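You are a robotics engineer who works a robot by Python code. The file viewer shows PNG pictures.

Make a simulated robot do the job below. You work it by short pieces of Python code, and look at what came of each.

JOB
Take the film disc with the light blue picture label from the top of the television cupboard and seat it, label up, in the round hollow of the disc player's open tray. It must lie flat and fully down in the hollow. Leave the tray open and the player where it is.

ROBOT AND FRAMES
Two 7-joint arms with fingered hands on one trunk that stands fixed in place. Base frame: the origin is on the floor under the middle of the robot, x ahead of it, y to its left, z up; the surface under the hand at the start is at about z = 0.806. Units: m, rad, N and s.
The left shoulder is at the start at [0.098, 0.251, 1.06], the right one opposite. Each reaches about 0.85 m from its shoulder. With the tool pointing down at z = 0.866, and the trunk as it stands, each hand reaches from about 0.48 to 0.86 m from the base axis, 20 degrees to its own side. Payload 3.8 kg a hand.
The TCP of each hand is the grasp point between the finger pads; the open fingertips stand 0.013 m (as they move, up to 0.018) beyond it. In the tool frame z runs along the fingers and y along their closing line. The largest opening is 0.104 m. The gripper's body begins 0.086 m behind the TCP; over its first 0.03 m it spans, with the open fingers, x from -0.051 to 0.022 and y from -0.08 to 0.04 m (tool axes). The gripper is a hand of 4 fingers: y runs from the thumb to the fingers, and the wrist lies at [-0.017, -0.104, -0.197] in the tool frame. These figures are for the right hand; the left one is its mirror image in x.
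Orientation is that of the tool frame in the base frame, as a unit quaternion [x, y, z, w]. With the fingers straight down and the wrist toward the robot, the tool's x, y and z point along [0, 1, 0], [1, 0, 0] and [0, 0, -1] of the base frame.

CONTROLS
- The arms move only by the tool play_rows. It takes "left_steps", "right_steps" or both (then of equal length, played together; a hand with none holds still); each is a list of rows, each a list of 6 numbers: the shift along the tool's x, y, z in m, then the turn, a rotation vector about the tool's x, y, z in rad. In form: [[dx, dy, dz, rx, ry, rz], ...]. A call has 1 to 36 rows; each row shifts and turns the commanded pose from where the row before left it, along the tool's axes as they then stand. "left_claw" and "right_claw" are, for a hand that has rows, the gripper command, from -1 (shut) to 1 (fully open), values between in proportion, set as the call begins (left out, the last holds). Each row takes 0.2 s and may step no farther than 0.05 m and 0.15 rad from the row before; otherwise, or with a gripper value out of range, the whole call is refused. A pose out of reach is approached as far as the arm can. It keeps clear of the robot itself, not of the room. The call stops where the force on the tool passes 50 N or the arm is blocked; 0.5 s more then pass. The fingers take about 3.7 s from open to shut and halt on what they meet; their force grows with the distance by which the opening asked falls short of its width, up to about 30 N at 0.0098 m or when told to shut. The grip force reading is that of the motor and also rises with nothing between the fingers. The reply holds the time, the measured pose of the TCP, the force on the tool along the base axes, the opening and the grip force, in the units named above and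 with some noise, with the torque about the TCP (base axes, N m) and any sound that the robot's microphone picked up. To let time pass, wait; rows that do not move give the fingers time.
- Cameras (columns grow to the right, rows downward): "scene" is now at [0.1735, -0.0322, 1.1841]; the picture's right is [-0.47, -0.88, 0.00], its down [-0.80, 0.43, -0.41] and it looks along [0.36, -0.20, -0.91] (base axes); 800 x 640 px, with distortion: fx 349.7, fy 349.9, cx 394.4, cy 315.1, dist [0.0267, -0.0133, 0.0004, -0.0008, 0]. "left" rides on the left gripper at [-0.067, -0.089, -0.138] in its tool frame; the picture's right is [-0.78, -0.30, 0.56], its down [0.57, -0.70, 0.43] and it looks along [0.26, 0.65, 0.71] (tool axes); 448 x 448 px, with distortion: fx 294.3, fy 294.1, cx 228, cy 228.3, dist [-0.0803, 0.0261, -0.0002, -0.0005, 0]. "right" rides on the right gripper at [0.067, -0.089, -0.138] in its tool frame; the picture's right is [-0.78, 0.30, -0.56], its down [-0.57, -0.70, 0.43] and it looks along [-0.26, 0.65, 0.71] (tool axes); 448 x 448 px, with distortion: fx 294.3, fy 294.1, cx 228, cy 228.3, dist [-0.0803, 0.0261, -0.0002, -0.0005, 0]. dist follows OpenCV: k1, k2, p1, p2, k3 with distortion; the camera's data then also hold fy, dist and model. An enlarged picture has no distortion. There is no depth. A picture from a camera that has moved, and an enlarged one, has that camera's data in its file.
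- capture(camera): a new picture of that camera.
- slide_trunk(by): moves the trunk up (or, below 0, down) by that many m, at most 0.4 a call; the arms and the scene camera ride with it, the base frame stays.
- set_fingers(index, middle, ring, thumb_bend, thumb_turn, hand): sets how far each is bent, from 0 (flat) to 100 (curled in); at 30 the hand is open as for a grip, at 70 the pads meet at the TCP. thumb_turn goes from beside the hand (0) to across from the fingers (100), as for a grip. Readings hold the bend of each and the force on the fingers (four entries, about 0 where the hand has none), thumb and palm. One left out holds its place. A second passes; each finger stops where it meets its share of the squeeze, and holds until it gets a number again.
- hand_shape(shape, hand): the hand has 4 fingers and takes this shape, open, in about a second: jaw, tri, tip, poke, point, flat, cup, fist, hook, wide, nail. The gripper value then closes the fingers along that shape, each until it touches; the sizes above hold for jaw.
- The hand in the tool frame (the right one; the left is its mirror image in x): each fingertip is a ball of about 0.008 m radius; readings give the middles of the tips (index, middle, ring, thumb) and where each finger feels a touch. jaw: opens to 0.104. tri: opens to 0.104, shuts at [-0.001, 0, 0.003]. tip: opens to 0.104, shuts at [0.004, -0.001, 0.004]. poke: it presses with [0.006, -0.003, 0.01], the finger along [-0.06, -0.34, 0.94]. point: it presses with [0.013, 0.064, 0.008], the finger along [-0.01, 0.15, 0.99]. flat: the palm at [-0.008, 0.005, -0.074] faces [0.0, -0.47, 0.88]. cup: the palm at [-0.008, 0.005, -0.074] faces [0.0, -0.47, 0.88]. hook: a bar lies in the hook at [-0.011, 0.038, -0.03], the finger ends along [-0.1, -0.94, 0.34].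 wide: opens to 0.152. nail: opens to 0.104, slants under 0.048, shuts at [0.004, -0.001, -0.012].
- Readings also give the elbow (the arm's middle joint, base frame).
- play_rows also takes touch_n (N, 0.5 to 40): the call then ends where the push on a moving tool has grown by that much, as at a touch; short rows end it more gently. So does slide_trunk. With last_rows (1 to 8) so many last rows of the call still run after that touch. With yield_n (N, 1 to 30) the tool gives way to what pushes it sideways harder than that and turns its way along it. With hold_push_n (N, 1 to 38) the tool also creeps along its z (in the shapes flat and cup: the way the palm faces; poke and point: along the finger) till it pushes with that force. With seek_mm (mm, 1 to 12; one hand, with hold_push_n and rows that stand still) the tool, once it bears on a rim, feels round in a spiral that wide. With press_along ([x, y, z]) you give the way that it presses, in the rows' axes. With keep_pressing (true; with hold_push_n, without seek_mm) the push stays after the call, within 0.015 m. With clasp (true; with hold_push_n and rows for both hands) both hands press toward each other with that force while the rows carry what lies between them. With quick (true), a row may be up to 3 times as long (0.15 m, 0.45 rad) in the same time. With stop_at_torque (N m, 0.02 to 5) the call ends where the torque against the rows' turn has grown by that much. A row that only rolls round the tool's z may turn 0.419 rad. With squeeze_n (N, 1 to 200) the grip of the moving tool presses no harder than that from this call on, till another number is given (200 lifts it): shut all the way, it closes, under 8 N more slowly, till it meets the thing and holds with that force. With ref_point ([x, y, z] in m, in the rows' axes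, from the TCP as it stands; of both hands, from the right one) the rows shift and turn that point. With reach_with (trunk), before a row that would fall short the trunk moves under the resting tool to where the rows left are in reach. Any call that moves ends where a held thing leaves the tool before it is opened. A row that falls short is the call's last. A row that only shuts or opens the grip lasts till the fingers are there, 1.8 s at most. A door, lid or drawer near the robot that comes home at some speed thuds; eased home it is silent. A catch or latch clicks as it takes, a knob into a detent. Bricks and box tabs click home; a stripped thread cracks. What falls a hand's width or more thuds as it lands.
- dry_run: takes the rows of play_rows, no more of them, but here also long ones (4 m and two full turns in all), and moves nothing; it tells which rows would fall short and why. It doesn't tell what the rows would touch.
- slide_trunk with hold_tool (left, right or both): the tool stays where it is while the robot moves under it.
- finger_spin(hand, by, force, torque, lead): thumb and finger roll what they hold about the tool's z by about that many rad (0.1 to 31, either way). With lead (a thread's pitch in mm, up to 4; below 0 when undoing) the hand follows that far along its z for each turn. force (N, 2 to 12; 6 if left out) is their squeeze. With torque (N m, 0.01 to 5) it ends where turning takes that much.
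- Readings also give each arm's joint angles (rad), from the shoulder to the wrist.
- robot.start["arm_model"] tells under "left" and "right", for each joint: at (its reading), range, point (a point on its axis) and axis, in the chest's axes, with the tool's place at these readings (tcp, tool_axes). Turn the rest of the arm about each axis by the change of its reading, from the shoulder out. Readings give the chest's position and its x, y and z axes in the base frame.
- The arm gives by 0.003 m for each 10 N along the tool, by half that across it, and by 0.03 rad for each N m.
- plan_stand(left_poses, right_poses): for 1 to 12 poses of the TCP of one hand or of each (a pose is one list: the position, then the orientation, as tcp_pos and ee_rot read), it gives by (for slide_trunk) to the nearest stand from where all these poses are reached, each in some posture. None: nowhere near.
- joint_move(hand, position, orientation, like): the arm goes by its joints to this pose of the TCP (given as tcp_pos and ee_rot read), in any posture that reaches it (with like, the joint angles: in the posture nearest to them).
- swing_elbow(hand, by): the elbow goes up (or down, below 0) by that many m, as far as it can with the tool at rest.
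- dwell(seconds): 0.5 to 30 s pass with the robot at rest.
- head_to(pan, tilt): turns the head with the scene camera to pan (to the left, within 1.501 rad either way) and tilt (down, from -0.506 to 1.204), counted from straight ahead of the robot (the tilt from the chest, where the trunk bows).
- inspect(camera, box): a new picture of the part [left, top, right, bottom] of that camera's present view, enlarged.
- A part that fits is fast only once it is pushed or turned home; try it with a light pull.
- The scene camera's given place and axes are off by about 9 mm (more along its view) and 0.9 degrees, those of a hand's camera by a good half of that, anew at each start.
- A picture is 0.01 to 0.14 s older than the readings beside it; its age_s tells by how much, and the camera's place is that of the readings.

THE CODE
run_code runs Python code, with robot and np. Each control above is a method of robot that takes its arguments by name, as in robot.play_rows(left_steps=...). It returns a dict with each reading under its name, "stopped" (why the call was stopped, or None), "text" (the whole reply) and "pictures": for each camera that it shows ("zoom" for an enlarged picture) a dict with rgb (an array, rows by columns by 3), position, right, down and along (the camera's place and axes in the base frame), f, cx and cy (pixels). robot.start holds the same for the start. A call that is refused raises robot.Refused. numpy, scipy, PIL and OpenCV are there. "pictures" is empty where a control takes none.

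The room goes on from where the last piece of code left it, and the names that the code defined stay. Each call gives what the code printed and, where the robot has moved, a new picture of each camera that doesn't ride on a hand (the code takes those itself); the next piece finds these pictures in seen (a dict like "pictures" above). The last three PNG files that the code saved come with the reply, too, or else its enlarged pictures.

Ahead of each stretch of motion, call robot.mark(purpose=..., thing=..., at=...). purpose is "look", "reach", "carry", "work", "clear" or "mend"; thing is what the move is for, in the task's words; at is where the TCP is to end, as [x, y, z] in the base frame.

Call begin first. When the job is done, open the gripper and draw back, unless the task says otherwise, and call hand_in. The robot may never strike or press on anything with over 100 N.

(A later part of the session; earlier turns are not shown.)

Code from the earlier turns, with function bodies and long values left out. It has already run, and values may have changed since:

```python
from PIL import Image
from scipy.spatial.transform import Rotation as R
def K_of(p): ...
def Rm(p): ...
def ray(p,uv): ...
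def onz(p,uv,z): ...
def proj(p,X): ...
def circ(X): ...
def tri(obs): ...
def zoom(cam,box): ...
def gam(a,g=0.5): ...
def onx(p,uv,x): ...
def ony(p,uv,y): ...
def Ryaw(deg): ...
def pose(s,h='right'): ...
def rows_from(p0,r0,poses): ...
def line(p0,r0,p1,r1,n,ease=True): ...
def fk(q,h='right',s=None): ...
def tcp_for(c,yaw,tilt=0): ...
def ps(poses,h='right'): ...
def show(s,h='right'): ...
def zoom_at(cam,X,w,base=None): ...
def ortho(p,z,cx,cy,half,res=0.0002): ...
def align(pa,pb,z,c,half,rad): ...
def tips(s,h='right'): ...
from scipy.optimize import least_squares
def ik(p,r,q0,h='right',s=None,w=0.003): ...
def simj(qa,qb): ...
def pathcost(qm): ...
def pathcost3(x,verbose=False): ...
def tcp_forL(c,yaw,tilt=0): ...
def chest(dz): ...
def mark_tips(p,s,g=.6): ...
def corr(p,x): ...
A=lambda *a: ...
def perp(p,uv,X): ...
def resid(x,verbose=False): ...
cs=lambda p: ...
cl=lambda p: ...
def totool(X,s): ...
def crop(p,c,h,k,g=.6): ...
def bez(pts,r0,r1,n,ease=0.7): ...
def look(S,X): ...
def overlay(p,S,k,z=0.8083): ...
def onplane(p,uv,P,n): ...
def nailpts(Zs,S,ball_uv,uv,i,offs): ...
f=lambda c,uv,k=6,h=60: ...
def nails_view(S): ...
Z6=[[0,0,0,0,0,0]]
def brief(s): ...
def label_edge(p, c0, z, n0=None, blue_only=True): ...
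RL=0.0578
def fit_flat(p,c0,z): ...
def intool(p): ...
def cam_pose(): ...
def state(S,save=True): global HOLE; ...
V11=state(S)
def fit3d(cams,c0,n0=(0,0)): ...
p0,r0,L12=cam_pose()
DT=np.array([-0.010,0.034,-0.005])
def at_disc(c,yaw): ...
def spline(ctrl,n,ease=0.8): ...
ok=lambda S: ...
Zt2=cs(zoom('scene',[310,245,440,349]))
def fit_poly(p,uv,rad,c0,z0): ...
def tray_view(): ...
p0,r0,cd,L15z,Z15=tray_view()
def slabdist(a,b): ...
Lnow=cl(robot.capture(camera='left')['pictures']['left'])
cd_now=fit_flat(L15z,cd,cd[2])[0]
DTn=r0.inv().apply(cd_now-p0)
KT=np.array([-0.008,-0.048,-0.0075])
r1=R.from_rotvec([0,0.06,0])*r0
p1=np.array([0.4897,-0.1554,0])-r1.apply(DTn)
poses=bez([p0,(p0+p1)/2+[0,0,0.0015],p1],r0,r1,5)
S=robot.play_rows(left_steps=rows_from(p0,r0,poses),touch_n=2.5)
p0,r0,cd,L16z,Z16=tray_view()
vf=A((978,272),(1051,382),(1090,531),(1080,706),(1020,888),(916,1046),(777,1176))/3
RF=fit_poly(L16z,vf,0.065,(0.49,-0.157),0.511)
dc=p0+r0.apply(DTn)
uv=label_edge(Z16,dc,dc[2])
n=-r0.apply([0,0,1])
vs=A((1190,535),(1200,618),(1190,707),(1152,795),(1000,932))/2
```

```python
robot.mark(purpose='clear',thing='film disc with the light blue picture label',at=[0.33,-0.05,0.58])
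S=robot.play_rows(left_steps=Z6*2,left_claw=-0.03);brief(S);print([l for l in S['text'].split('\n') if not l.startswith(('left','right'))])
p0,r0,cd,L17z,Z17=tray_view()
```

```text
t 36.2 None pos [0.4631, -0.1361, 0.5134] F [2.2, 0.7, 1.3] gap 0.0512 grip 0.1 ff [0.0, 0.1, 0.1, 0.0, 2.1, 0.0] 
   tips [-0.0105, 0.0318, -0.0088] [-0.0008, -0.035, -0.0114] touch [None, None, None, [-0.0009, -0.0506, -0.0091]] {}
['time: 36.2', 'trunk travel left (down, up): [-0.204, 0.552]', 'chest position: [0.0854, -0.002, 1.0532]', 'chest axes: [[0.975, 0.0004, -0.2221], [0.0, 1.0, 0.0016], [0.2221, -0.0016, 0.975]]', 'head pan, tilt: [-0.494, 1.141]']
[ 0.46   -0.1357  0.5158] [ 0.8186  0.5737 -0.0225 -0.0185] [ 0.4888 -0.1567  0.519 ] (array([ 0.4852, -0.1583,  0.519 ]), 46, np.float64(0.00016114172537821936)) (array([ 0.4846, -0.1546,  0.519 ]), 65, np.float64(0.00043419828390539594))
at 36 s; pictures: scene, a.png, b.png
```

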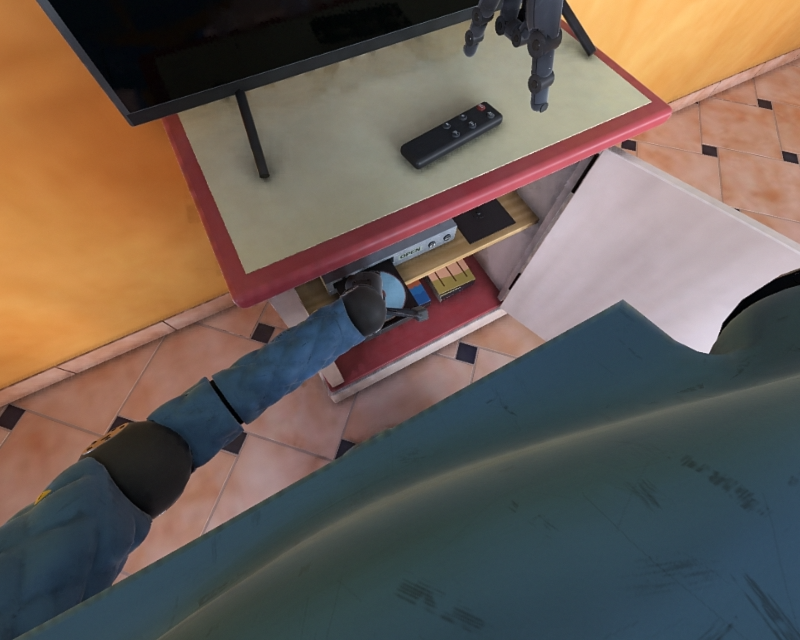

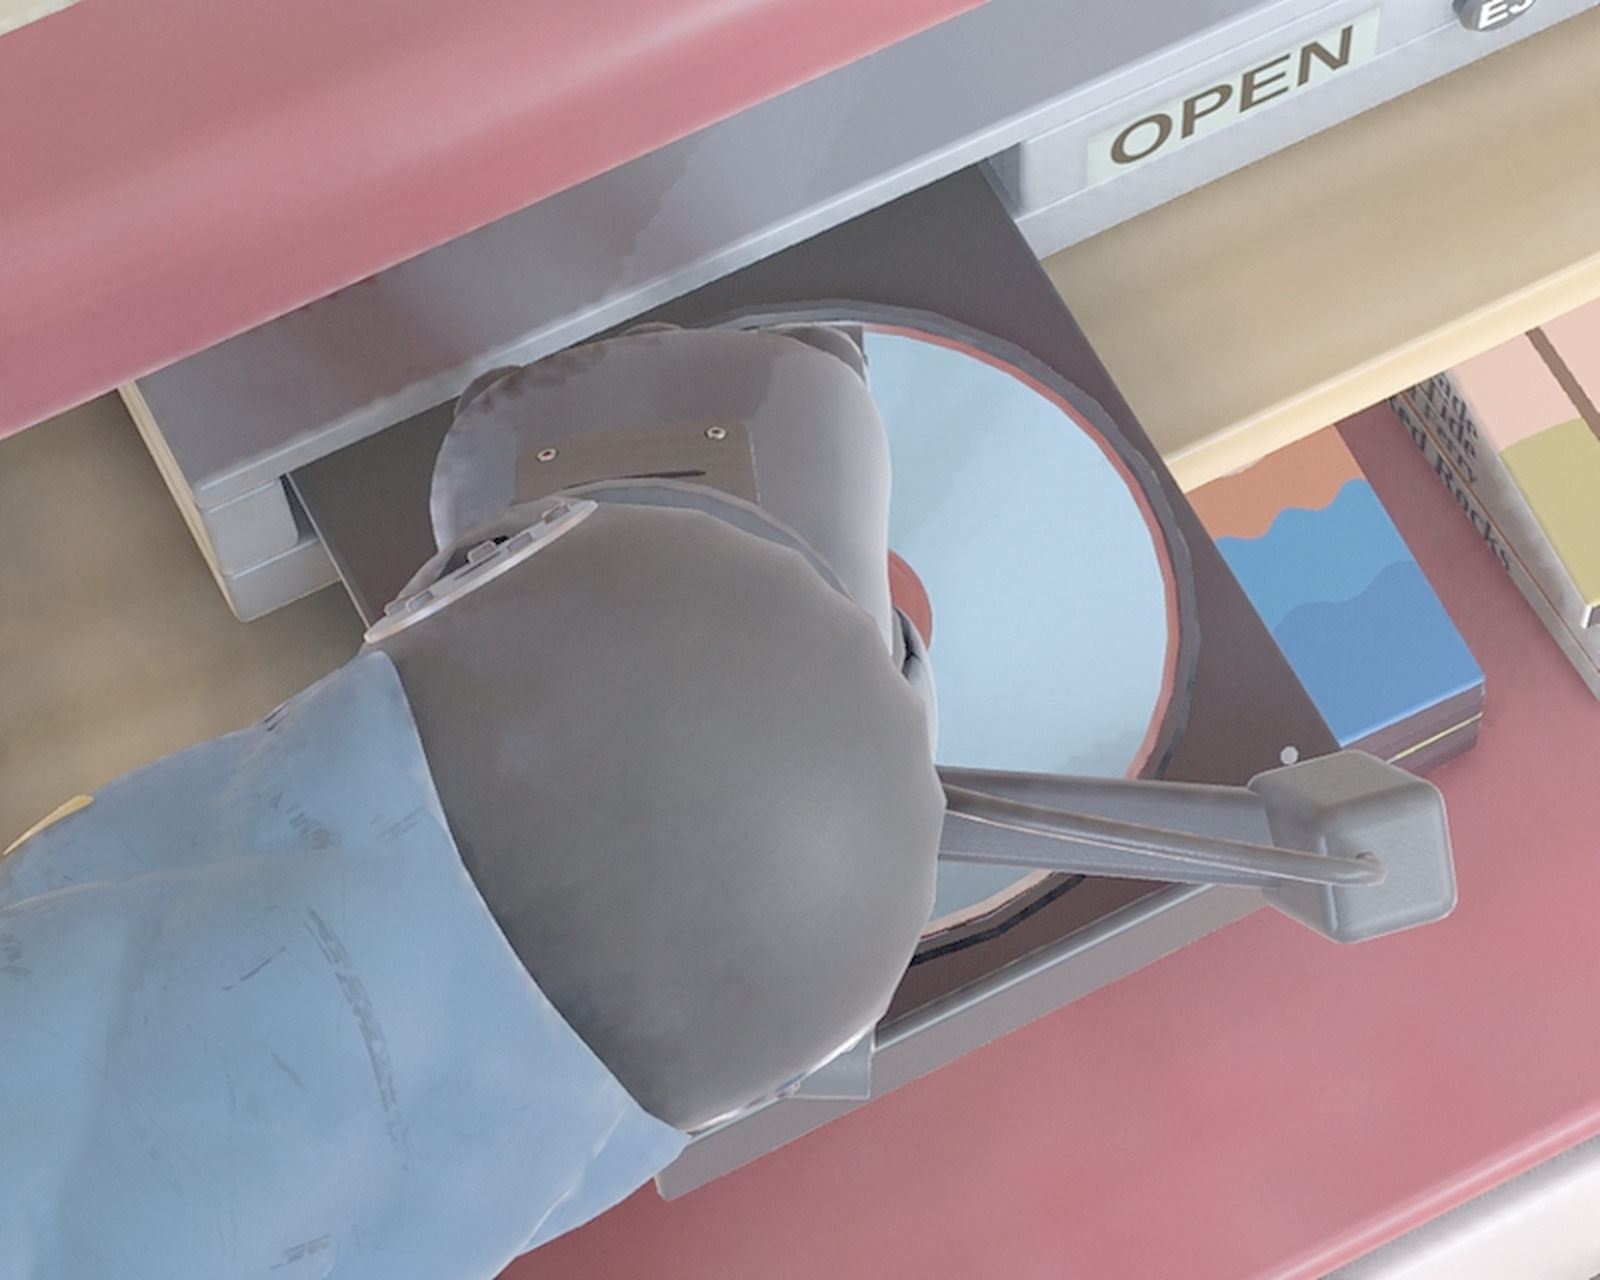

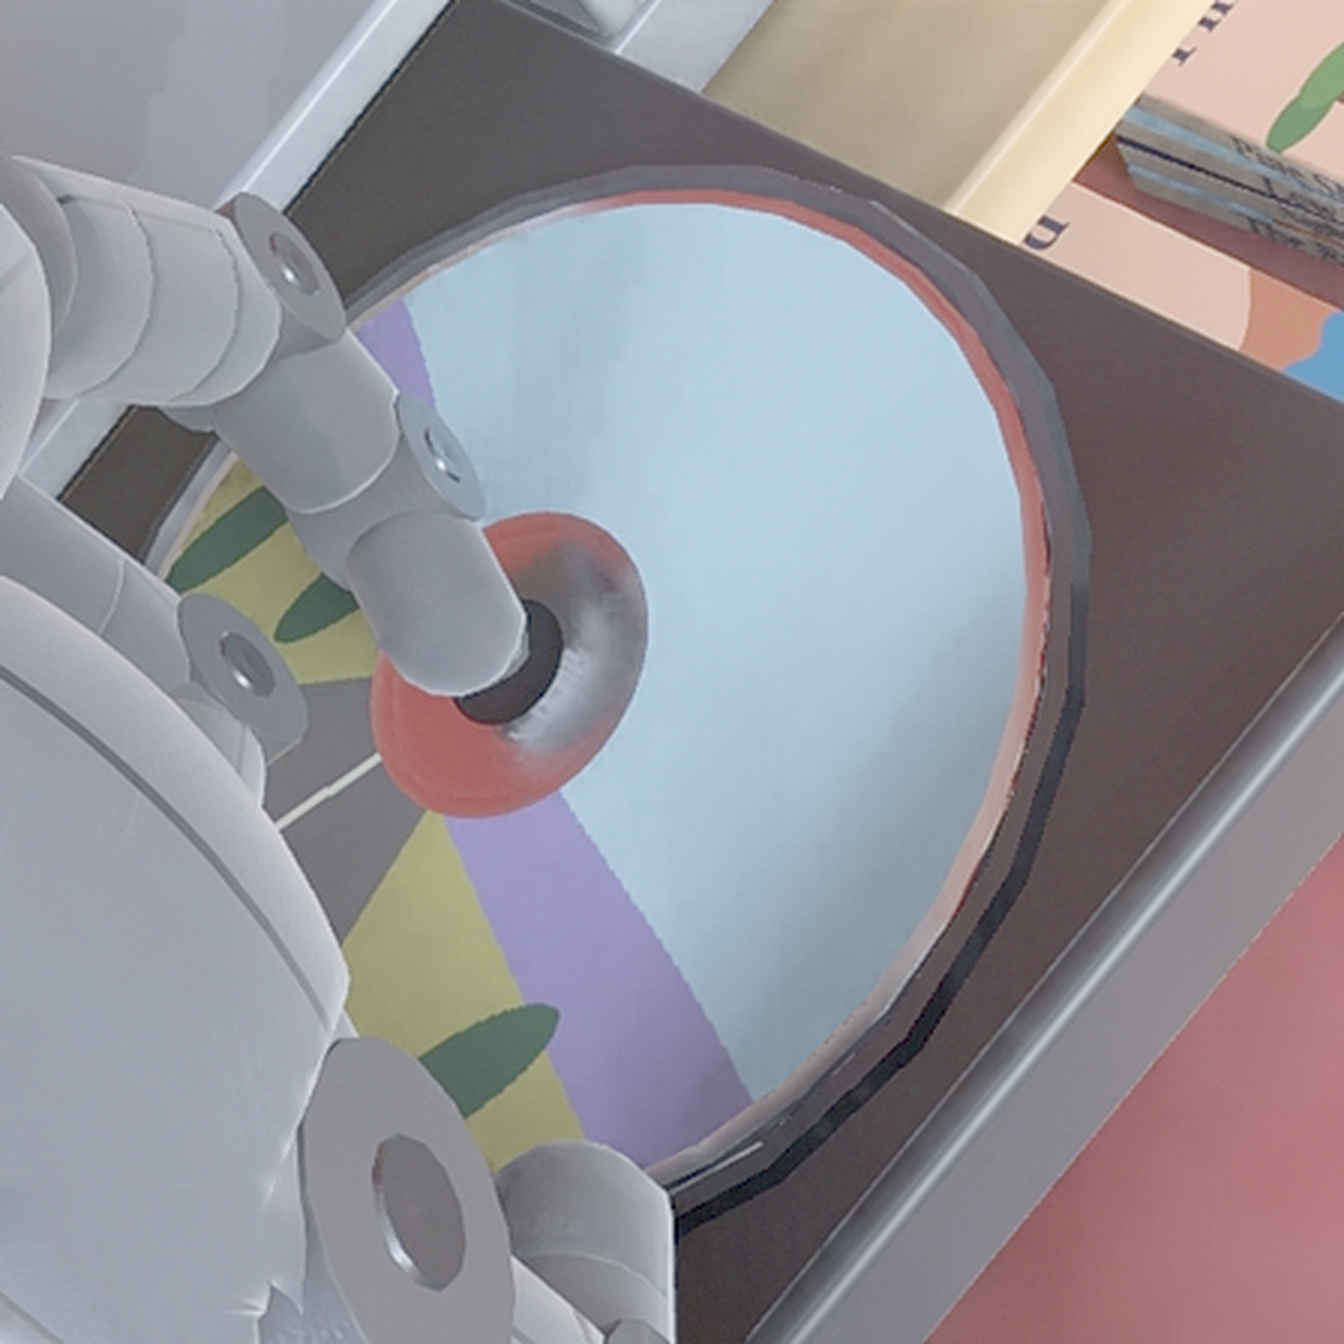

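```python
vf=A((977,272),(1051,384),(1091,535),(1083,712),(1024,895),(921,1053),(782,1184))/3
RF=fit_poly(L17z,vf,0.065,(0.49,-0.157),0.511)[0];print('ring',RF)
fl=fit_flat(L17z,RF[:3],RF[2]+0.0013);print('flat on floor',fl,'free fit',fit3d([L17z],fl[0]),'scene',fit_flat(Z17,RF[:3],0.5128))
assert np.linalg.norm(fl[0][:2]-RF[:2])<0.0015 and fl[2]<0.0003
pa=np.array([0.372,-0.108,0.556]);ra=Ryaw(-28)
pb=np.array([0.315,-0.03,0.60]);rb=Ryaw(-45)
A1=bez([p0,p0+[0,0,0.03],p0+[-0.02,0.004,0.034],pa],r0,ra,8);A2=line(pa,ra,pb,rb,9)
d=robot.dry_run(left_steps=rows_from(p0,r0,A1+A2));print(d['text'])
q=np.array(S['left_joint angles']);dm=[]
for p,r in A1:
    q,e=ik(p,r,q,'left',S);t=fk(q,'left',S)[2];dm.append(slabdist(t[3],t[5])[0])
print(dm);assert d['text'].startswith('every') and min(dm)>0.052
robot.mark(purpose='clear',thing='film disc with the light blue picture label',at=[float(v) for v in pb])
S=robot.play_rows(left_steps=rows_from(p0,r0,A1));brief(S)
if S['stopped'] is None:
    S=robot.play_rows(left_steps=rows_from(pa,ra,A2),left_claw=1);brief(S)
Ze=cs(zoom('scene',[310,245,440,349]));Le=cl(zoom_at('left',[0.49,-0.156,0.513],170))
Image.fromarray(gam(ortho(Ze,0.516,0.482,-0.158,0.08,0.000125),.45)).save('a.png')
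Image.fromarray(gam(Le['rgb'],.45)).resize((1344,1344),Image.LANCZOS).save('b.png')
print(fit_flat(Ze,RF[:3],0.5128))
```

```text
ring [ 0.4882 -0.1553  0.5131  0.0017]
flat on floor (array([ 0.4881, -0.1563,  0.5144]), 65, np.float64(0.00010357237606714587)) free fit (array([ 0.4872, -0.1561,  0.5158, -0.0088,  0.0079]), [66], np.float64(8.853754182775592e-05)) scene (array([ 0.4881, -0.1601,  0.5128]), 42, np.float64(0.00010032879383830087))
every row is in reach
left fingertips at the last pose, as now bent (base frame): [[0.331, -0.061, 0.607], [0.322, -0.022, 0.656], [0.334, -0.007, 0.662], [0.29, -0.007, 0.609]]
[np.float64(0.0641), np.float64(0.0592), np.float64(0.0654), np.float64(0.08), np.float64(0.0966), np.float64(0.1121), np.float64(0.1243), np.float64(0.1314)]
t 38.3 None pos [0.372, -0.11, 0.5555] F [-0.1, 0.0, 0.5] gap 0.0502 grip 0.1 ff [0.0, 0.0, 0.0, 0.1, 0.1, 0.0] 
   tips [-0.0089, 0.0324, -0.01] [-0.001, -0.0348, -0.0117] touch None {}
t 41.3 None pos [0.3164, -0.0312, 0.5979] F [0.2, 0.1, 0.4] gap 0.097 grip 0.1 ff [0.0, 0.0, 0.0, 0.1, 0.0, 0.0] 
   tips [-0.0123, 0.0584, 0.003] [-0.0004, -0.0604, 0.0009] touch None {}
(array([ 0.4881, -0.1601,  0.5128]), 62, np.float64(0.0001226624163117654))
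at 41 s; pictures: scene, a.png, b.png
```

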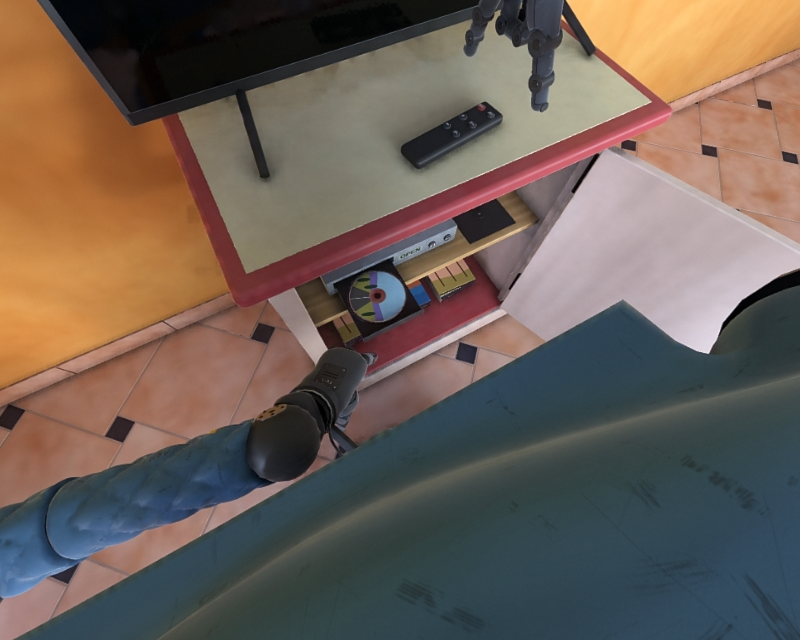

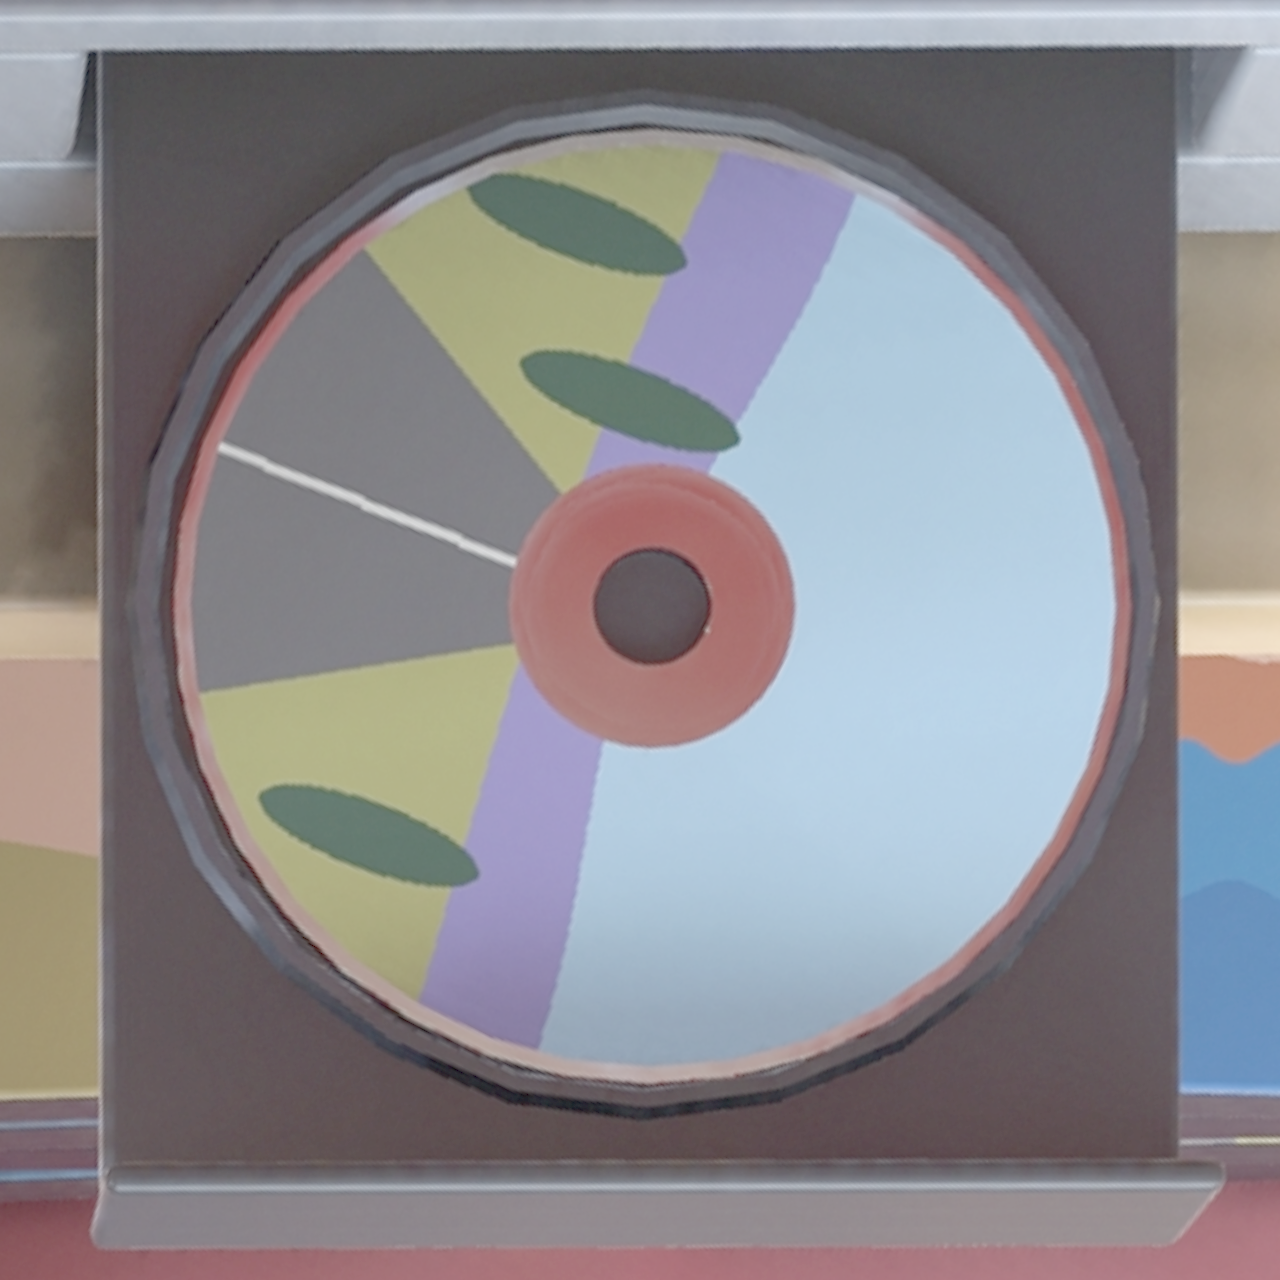

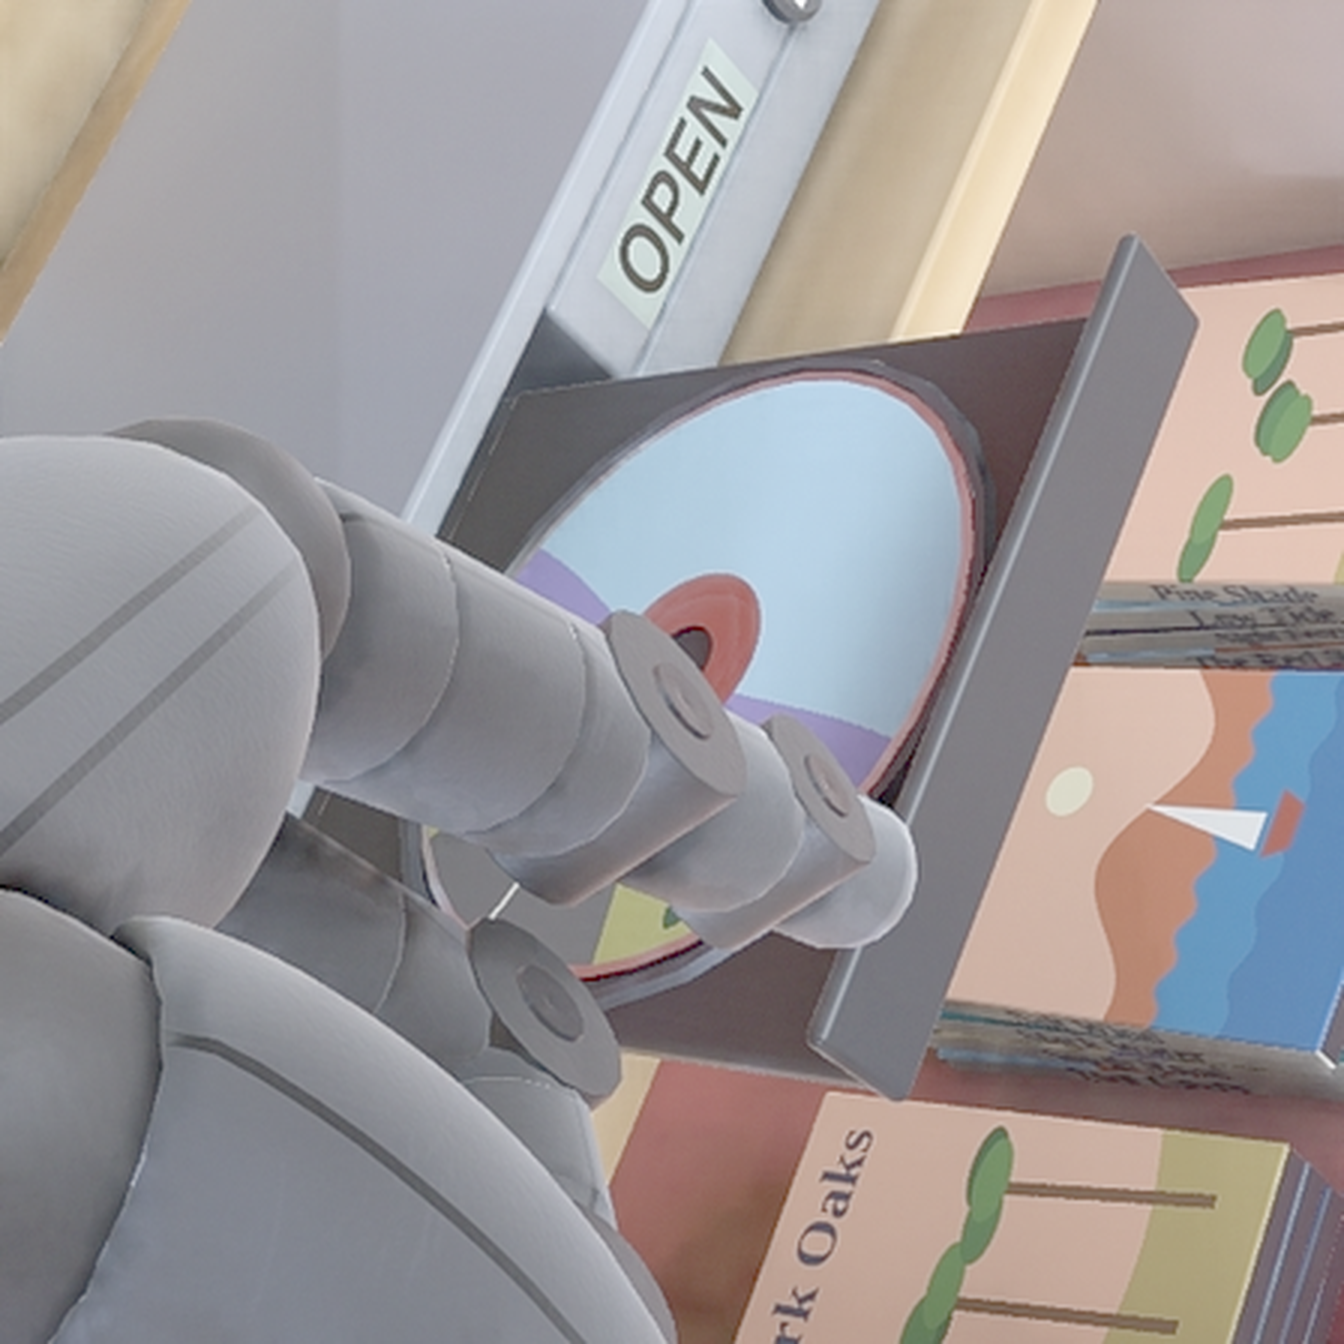

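```python
Lr=cl(zoom_at('left',[0.492,-0.2,0.513],76))
Image.fromarray(gam(Lr['rgb'],.42)).resize((1344,1344),Image.LANCZOS).save('b.png')
a=gam(ortho(Zt2,0.5128,0.487,-0.205,0.03,0.000075),.42);b=gam(ortho(Ze,0.5128,0.487,-0.205,0.03,0.000075),.42)
Image.fromarray(np.hstack([a,b])).save('a.png')
# tilt from the label's parallax between the two cameras
for L in (Le,Lr,L17z):
    print(fit3d([L],fit_flat(L,RF[:3],0.5135)[0]),fit_flat(L,RF[:3],0.5135))
```

```text
(array([ 0.4902, -0.1595,  0.513 , -0.0021, -0.0026]), [67], np.float64(6.239827252382812e-05)) (array([ 0.4897, -0.1591,  0.5135]), 63, np.float64(7.782600248131682e-05))
(array([ 0.4887, -0.1586,  0.5136, -0.0014, -0.0045]), [67], np.float64(7.744382384191478e-05)) (array([ 0.489 , -0.1589,  0.5135]), 64, np.float64(7.242620198608107e-05))
(array([ 0.4869, -0.1559,  0.5164, -0.0112,  0.0115]), [66], np.float64(7.828478342096837e-05)) (array([ 0.4887, -0.1566,  0.5135]), 65, np.float64(0.00010311460254484178))
at 43 s; pictures: b.png, a.png
```

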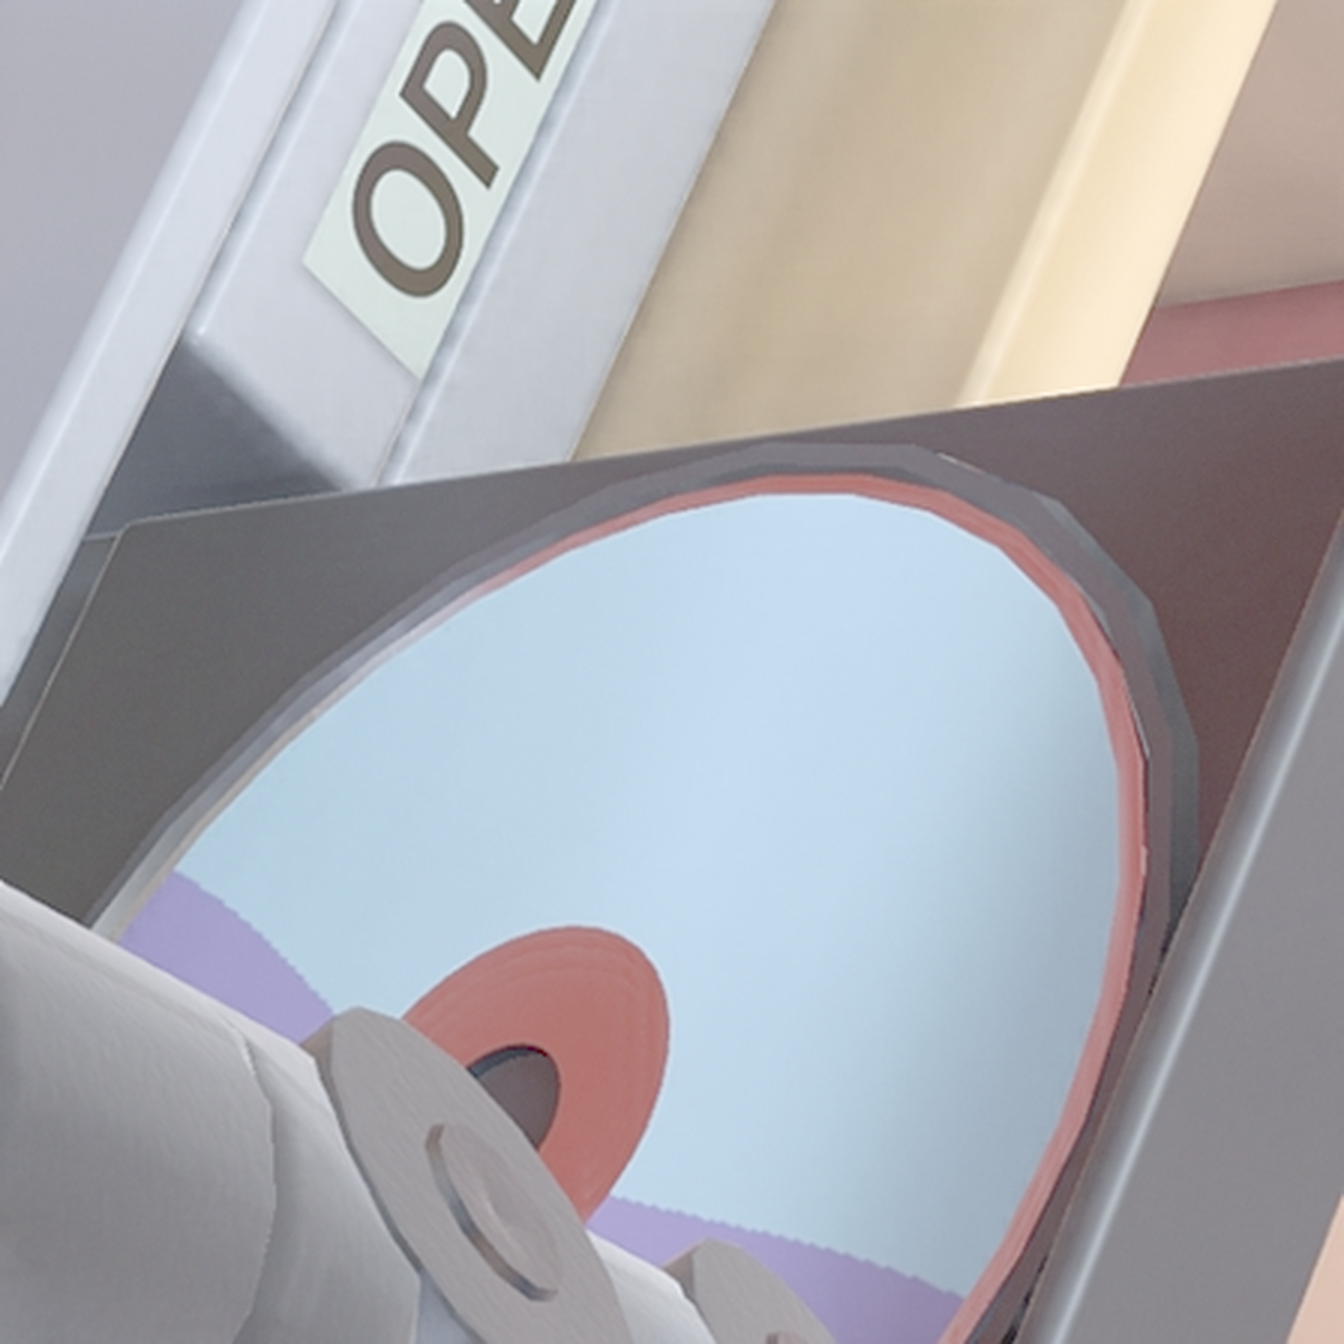

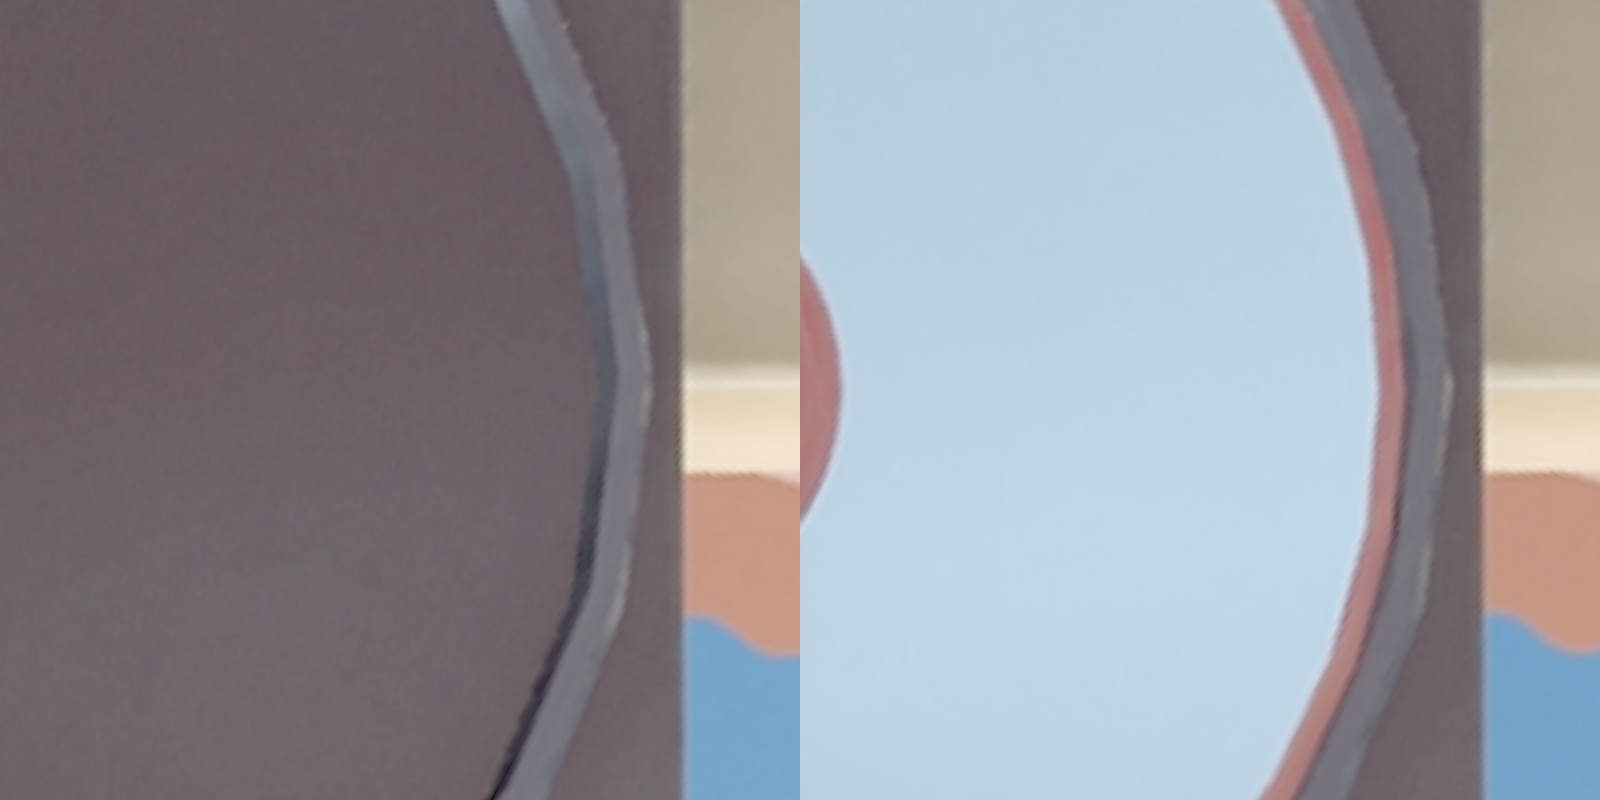

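Request:
hand_in()

```text
Handed in.
```

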